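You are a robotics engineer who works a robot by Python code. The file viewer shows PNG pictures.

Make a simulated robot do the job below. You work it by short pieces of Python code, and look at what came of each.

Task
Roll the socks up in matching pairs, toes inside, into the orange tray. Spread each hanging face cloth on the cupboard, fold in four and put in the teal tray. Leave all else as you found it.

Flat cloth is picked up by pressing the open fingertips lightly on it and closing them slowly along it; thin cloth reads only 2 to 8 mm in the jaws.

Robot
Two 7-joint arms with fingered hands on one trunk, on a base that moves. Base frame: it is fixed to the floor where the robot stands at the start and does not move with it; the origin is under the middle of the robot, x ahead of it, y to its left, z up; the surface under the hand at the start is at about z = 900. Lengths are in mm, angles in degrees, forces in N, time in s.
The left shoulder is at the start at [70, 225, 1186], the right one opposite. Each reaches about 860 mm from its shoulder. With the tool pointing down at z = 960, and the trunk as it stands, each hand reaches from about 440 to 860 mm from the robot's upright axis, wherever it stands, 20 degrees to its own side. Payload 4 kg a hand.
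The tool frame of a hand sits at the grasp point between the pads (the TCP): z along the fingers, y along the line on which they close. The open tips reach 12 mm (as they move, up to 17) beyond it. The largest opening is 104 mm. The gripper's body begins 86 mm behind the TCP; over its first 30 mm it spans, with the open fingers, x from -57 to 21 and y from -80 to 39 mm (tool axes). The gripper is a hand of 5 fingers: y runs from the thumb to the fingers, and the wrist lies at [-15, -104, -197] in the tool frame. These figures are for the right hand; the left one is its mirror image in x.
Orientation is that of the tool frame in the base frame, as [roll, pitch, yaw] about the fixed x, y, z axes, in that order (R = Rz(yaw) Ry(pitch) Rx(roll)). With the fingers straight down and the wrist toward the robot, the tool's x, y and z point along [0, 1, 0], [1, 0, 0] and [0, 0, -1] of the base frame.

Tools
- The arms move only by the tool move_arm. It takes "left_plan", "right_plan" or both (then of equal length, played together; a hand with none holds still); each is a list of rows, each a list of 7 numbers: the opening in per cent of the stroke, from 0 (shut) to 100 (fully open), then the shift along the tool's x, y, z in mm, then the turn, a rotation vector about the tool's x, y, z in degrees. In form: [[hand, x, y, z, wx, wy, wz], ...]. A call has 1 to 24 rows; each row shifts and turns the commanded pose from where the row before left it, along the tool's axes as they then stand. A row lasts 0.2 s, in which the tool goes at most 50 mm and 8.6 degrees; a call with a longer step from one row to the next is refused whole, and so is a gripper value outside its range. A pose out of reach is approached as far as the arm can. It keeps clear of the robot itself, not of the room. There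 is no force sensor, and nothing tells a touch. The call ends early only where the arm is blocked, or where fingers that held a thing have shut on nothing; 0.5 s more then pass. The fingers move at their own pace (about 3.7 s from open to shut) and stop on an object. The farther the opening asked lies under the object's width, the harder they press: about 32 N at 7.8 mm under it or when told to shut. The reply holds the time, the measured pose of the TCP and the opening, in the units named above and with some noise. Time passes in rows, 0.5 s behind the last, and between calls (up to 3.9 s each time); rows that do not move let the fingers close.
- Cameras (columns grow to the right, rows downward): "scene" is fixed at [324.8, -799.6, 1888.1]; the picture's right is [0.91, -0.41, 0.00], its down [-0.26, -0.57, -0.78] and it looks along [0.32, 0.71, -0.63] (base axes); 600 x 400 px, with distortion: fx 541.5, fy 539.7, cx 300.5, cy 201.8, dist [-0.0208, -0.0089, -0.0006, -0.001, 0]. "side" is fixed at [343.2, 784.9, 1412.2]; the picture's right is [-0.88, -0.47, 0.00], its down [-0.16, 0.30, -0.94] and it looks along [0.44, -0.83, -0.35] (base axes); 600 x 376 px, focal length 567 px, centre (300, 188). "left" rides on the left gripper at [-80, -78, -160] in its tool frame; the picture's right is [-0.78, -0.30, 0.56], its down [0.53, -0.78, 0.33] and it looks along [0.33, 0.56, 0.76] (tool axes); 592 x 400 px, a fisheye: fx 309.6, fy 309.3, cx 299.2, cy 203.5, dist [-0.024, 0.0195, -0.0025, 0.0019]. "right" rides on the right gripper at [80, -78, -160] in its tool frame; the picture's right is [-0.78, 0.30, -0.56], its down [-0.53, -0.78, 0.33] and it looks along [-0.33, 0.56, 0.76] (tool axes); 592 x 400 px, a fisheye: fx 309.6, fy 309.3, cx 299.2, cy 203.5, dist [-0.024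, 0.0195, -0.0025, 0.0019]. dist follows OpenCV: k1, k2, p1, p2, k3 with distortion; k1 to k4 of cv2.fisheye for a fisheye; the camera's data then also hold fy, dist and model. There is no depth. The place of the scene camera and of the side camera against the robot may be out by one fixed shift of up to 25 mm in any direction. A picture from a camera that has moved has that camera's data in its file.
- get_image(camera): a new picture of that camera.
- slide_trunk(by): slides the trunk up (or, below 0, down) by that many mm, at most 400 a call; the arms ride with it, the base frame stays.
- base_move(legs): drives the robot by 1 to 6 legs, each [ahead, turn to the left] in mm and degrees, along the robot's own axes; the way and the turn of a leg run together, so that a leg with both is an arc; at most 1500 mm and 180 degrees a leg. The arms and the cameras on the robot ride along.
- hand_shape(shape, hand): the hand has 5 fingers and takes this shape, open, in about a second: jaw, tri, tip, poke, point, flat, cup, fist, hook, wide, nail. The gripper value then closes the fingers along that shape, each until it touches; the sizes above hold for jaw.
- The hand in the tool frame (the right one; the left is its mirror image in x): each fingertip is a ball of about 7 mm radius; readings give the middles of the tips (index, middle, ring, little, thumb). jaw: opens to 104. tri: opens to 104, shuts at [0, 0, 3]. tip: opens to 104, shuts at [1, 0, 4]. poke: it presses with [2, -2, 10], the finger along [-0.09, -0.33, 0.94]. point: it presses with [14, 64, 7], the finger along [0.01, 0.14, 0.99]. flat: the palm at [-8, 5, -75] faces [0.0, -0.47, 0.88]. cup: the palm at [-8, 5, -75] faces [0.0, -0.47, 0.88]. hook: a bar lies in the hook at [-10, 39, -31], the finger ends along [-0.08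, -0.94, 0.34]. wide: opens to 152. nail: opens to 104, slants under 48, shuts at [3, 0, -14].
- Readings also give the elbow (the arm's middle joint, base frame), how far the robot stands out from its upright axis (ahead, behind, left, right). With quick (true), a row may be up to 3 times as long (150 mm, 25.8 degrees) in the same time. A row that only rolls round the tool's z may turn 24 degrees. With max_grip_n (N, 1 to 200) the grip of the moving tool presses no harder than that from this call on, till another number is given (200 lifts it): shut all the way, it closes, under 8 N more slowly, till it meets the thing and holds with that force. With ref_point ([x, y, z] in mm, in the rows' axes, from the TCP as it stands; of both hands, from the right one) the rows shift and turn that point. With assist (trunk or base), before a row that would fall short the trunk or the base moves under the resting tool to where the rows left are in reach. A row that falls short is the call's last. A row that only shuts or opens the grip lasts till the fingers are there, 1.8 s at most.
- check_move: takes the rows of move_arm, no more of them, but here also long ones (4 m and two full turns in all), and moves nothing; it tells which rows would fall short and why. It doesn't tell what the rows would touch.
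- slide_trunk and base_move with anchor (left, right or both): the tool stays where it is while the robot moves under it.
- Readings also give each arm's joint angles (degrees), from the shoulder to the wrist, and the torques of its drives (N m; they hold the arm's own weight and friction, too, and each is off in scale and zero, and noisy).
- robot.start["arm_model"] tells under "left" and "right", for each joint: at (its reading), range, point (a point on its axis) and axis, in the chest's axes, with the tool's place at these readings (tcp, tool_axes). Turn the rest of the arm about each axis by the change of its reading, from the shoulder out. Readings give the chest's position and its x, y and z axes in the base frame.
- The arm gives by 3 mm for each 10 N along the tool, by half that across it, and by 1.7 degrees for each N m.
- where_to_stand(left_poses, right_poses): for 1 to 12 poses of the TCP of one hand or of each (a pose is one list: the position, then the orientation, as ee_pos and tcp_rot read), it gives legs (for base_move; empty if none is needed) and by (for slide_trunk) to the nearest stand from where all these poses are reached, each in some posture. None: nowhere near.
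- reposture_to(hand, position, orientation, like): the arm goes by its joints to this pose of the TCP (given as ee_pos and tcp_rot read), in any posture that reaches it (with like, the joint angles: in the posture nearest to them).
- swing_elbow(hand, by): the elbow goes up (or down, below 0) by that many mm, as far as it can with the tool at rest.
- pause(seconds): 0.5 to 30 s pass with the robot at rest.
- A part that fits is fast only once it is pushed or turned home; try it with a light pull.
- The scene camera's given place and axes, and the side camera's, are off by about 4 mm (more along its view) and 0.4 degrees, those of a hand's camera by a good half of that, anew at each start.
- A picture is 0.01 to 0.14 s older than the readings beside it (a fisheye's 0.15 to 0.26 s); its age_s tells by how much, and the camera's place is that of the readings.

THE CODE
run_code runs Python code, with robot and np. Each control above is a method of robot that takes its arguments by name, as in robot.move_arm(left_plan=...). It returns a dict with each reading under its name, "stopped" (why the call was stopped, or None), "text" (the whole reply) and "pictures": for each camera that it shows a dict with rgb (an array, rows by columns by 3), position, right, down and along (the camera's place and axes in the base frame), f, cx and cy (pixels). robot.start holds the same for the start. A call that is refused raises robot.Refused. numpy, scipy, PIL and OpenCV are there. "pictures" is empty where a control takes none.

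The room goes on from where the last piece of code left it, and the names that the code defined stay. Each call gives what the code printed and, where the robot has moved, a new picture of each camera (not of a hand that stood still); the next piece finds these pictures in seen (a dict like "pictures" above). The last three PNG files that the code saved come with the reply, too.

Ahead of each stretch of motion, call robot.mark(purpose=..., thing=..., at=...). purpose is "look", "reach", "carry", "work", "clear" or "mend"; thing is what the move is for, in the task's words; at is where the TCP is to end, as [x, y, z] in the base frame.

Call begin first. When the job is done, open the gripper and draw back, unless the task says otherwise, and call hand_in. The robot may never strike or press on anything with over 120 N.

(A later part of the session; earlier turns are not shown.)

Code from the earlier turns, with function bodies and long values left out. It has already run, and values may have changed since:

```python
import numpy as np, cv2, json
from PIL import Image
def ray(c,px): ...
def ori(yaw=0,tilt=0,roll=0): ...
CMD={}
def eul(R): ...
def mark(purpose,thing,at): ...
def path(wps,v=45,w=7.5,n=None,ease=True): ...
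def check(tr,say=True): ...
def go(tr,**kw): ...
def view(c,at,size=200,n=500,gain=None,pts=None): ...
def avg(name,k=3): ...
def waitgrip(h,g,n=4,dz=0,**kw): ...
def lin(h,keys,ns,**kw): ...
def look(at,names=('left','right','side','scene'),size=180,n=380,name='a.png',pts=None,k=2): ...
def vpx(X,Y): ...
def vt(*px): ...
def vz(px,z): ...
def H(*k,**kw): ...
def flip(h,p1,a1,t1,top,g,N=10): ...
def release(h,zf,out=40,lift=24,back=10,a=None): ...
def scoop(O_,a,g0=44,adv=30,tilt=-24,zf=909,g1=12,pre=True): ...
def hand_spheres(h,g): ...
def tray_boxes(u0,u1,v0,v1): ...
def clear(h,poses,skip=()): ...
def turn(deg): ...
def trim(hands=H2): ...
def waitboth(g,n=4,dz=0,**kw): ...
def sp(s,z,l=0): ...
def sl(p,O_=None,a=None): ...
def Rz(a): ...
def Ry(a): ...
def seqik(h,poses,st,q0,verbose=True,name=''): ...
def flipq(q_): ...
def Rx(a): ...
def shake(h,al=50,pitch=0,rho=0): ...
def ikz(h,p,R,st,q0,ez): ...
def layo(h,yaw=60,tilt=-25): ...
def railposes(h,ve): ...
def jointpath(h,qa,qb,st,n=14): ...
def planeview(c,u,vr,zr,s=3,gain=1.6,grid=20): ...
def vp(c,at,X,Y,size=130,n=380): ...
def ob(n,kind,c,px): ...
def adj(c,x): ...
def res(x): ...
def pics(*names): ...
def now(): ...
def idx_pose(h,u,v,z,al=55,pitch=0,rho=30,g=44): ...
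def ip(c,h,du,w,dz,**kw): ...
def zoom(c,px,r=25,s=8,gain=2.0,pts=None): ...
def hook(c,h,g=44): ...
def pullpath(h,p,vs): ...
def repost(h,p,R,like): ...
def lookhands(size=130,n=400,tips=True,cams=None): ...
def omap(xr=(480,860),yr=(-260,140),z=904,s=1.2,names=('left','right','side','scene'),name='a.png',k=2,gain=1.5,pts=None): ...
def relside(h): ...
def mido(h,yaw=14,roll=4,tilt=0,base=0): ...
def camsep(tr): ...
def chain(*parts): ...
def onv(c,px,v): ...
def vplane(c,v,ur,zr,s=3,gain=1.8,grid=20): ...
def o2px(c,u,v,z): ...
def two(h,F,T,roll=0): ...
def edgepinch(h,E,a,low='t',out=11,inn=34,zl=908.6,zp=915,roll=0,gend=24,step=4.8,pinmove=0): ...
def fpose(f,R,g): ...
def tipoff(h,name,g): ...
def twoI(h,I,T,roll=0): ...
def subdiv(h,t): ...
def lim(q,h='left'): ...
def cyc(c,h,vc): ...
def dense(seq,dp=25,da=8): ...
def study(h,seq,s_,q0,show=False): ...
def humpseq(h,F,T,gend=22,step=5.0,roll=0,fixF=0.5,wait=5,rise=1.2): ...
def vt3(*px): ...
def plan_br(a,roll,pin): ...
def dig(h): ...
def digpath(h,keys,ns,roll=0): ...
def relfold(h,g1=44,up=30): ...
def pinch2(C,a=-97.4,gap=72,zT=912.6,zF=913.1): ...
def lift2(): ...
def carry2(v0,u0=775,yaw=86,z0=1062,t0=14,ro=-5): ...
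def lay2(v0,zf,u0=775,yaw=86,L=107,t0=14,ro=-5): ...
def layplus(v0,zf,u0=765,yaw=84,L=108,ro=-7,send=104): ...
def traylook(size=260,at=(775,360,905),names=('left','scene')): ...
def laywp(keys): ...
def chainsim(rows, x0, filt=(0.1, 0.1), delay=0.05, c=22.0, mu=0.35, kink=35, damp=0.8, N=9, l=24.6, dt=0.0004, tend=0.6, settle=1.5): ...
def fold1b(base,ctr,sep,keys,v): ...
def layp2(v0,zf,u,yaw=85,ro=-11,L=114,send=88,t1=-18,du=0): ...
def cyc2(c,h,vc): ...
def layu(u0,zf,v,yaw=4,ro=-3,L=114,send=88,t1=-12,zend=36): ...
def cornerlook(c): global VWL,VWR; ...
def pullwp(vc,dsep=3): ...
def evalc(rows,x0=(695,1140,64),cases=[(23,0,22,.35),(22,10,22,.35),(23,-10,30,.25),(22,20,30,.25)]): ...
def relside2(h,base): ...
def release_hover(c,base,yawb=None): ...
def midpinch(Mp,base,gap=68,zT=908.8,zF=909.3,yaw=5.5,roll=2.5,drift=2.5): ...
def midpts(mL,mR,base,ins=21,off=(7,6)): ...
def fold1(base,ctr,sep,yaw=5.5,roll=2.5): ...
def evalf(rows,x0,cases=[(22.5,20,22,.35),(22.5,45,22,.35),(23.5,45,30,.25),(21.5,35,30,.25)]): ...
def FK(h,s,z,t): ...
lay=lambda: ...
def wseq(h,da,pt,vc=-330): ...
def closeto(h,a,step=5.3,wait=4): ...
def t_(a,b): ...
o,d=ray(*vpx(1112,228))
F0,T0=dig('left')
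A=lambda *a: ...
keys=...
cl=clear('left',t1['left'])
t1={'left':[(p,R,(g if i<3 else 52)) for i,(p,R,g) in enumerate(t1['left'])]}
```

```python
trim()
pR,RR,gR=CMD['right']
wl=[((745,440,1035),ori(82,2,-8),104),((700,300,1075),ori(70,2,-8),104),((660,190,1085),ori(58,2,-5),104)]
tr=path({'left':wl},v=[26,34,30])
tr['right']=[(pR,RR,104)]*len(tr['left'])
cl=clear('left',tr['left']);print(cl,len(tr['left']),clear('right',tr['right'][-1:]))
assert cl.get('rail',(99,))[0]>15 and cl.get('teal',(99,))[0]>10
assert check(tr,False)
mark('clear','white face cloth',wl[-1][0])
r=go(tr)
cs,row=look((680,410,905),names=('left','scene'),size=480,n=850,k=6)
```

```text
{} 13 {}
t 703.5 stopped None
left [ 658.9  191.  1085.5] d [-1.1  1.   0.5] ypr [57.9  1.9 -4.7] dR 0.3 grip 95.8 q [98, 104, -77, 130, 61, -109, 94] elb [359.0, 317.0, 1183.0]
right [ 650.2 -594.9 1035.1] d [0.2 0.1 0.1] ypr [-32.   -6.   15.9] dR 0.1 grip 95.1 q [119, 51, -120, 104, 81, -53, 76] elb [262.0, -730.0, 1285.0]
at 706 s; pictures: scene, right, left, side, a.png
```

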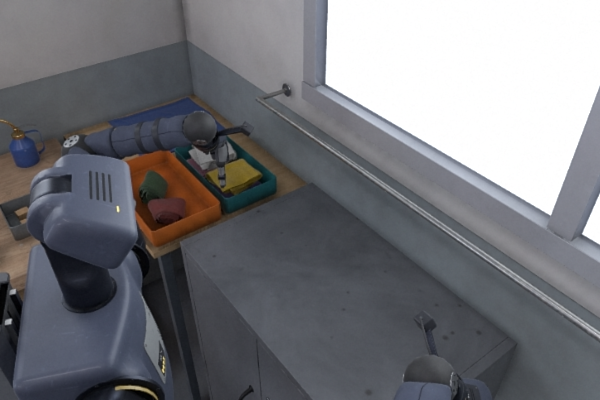

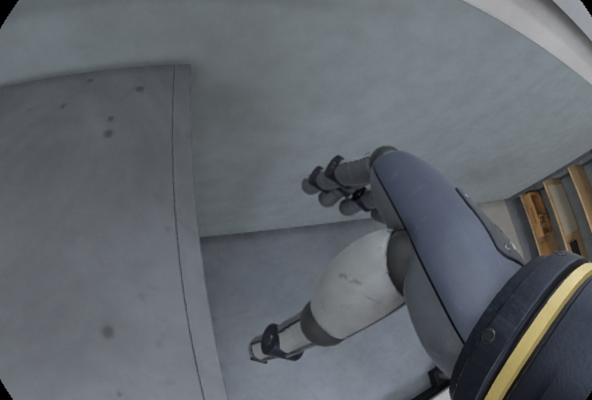

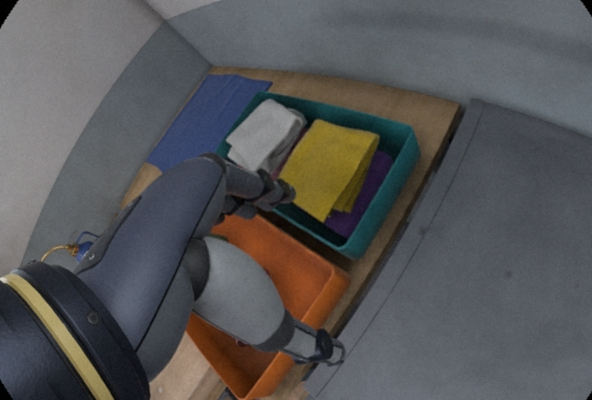

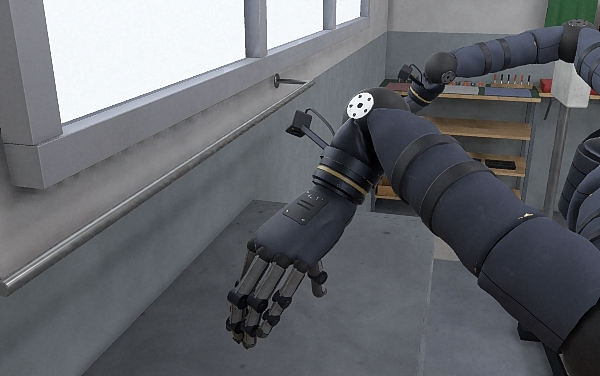

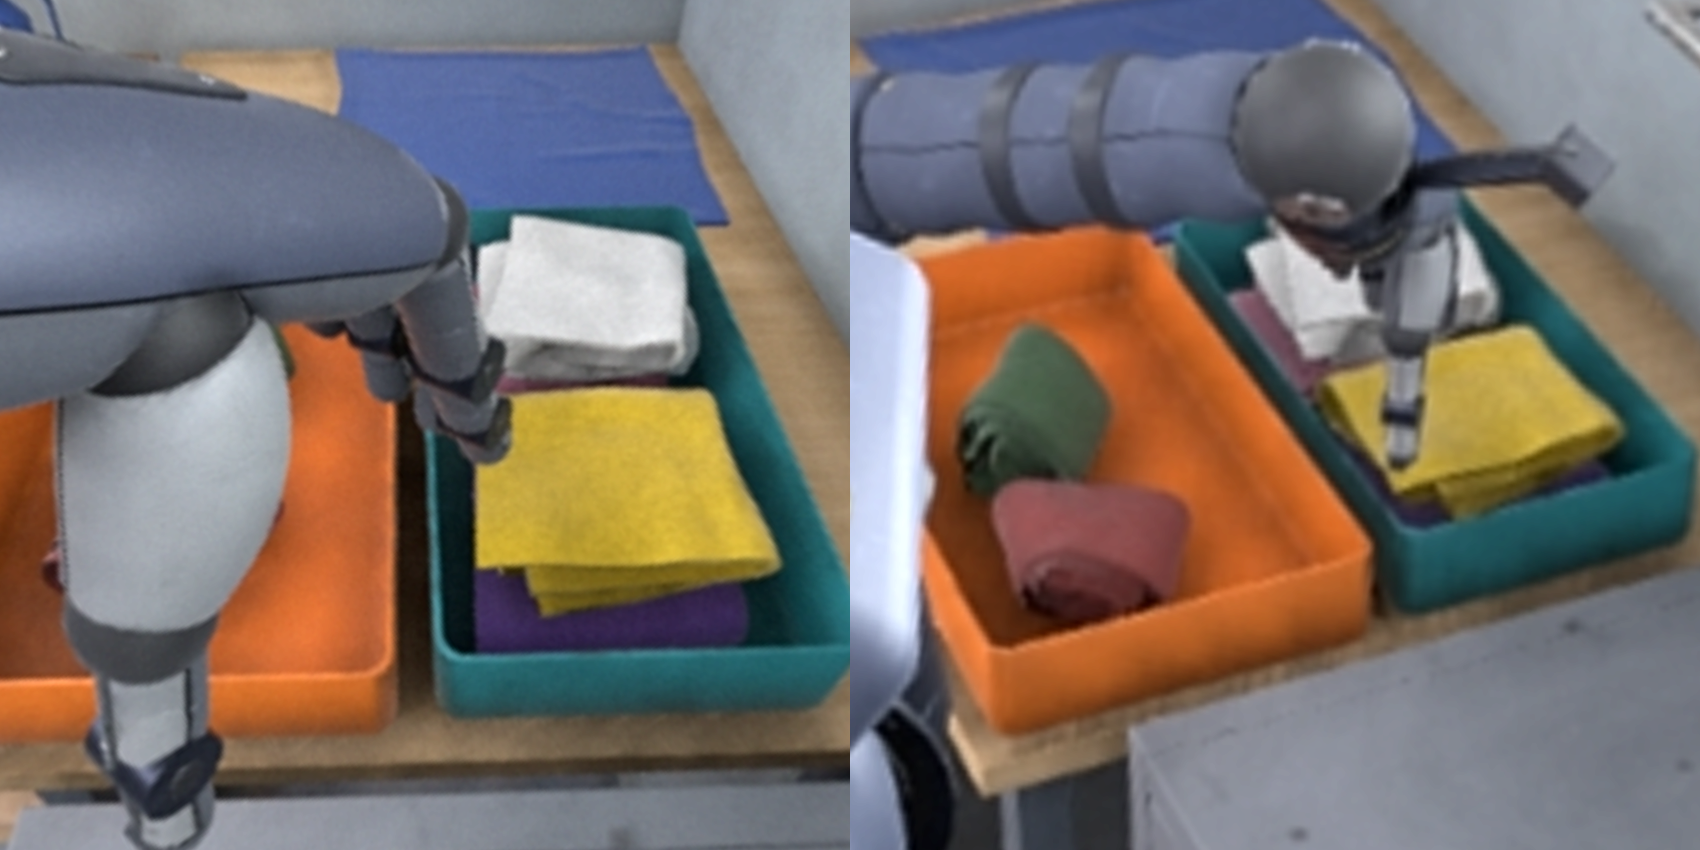

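```python
s0=robot.start['pictures'];n1=avg('scene',6);n2=avg('side',6)
def up(a,k,g=1.3): return np.clip(cv2.resize(np.asarray(a,np.float32),None,fx=k,fy=k,interpolation=cv2.INTER_CUBIC)*g,0,255).astype(np.uint8)
Image.fromarray(np.hstack([up(s0['scene']['rgb'][70:270,0:300],3),up(n1['rgb'][70:270,0:300],3)])).save('a.png')
Image.fromarray(np.vstack([np.hstack([up(s0['scene']['rgb'],1.4),up(n1['rgb'],1.4)]),np.hstack([up(s0['side']['rgb'],1.4,1.0),up(n2['rgb'],1.4,1.0)])])).save('b.png')
cl=avg('left',10)
Image.fromarray(np.hstack([view(cl,(770,480,925),190,800),view(cl,(768,335,915),210,800)])).save('c.png')
```

```text
at 712 s; pictures: a.png, b.png, c.png
```

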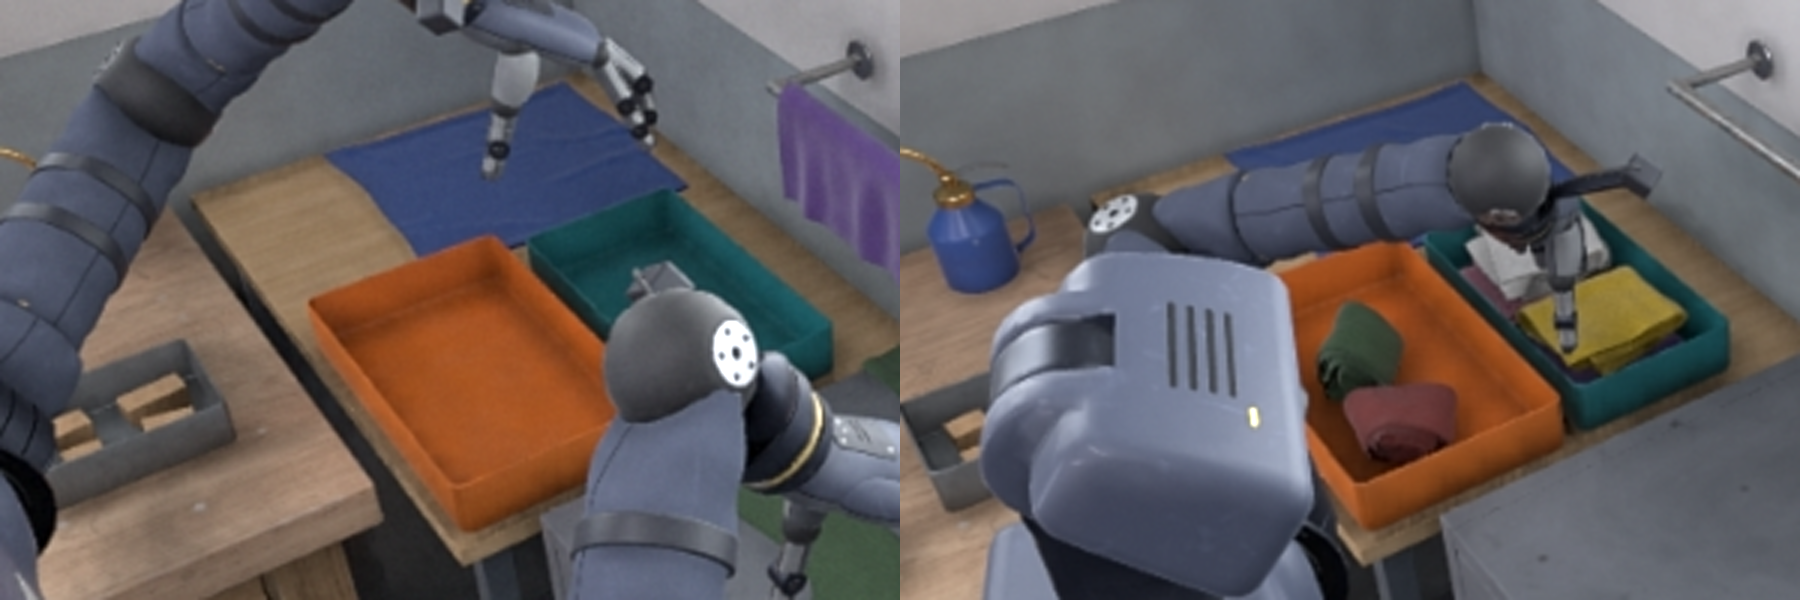

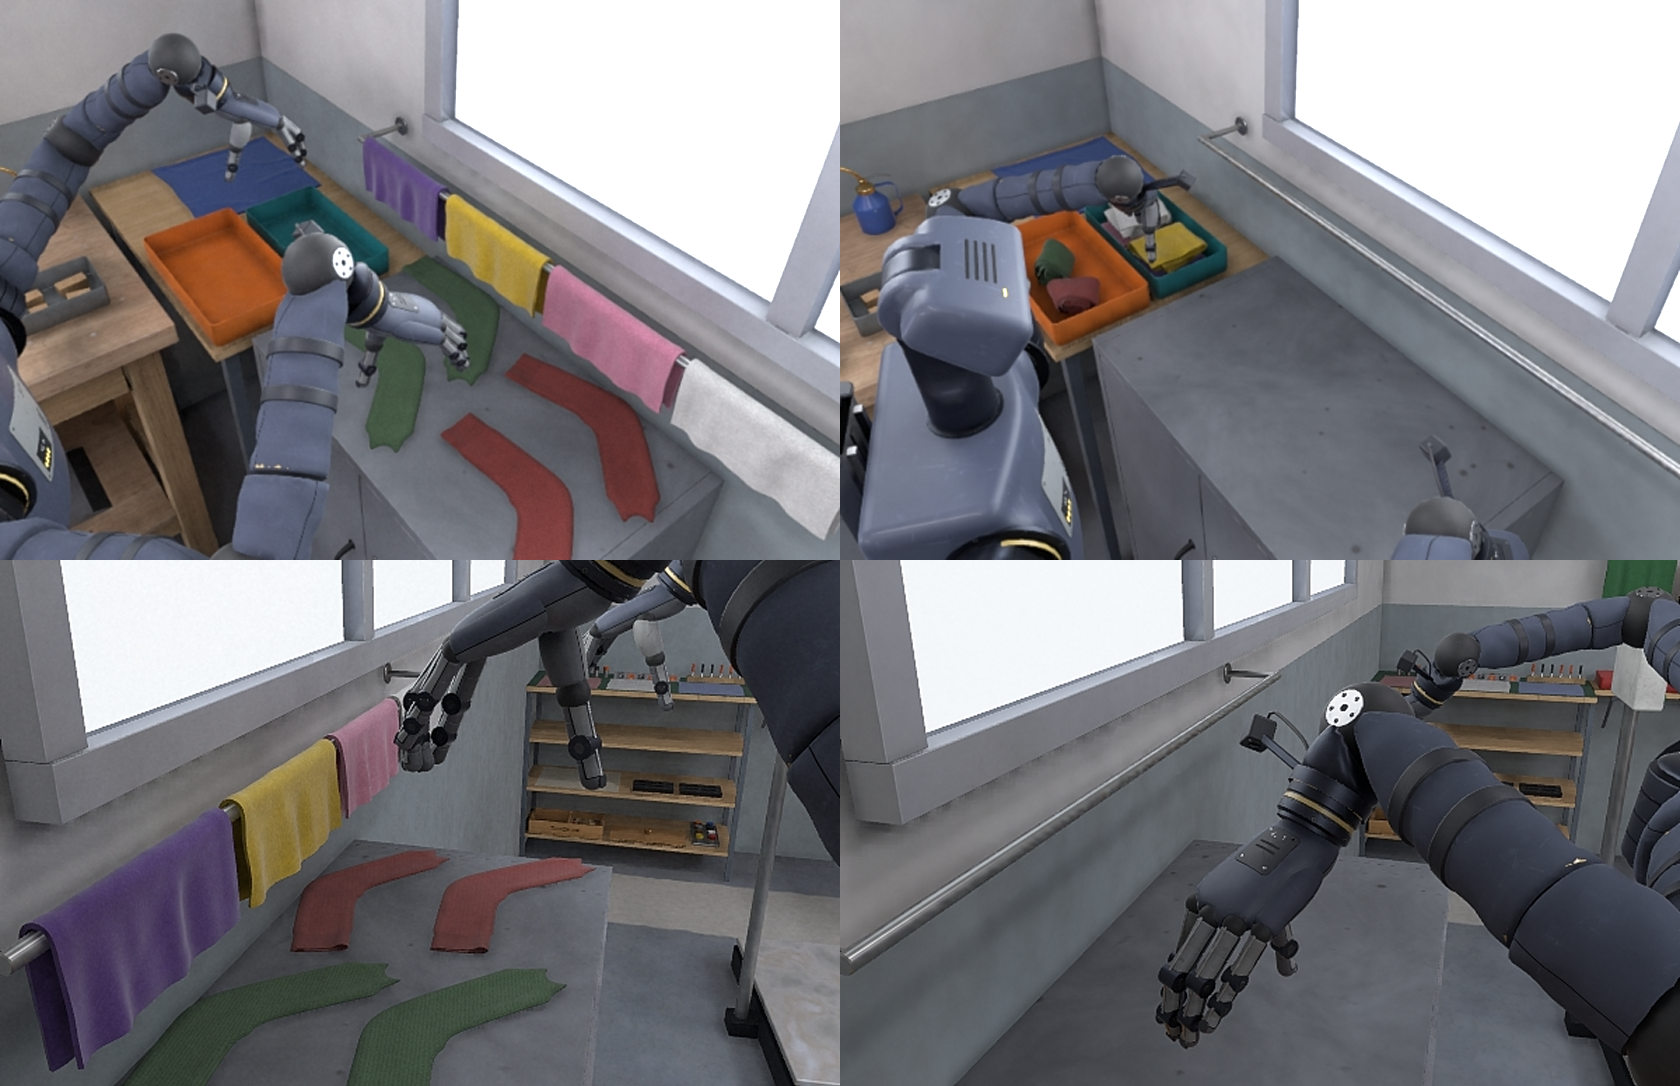

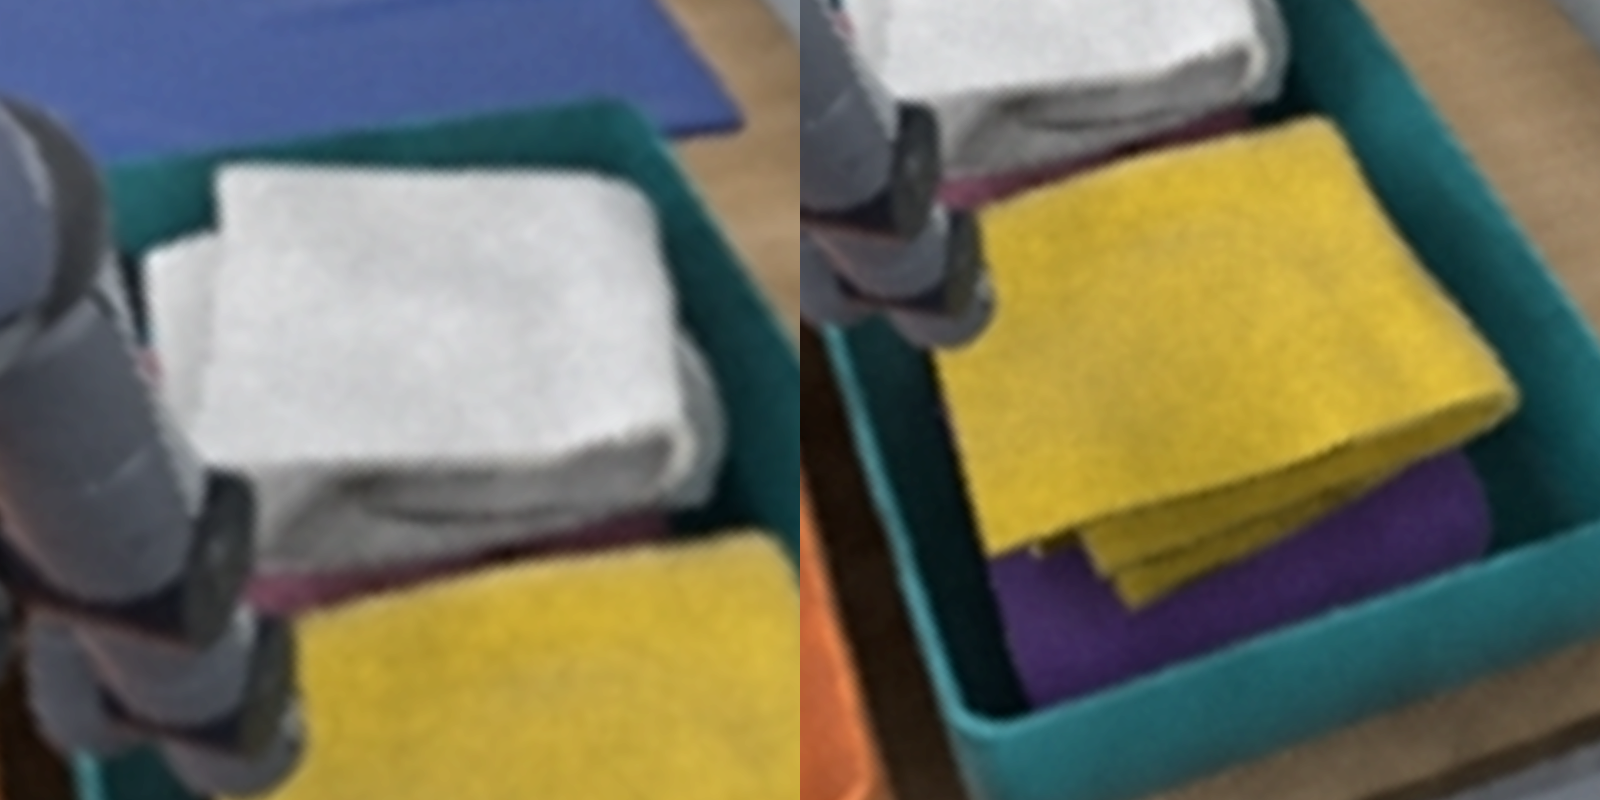

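Request:
hand_in()

```text
Handed in.
```

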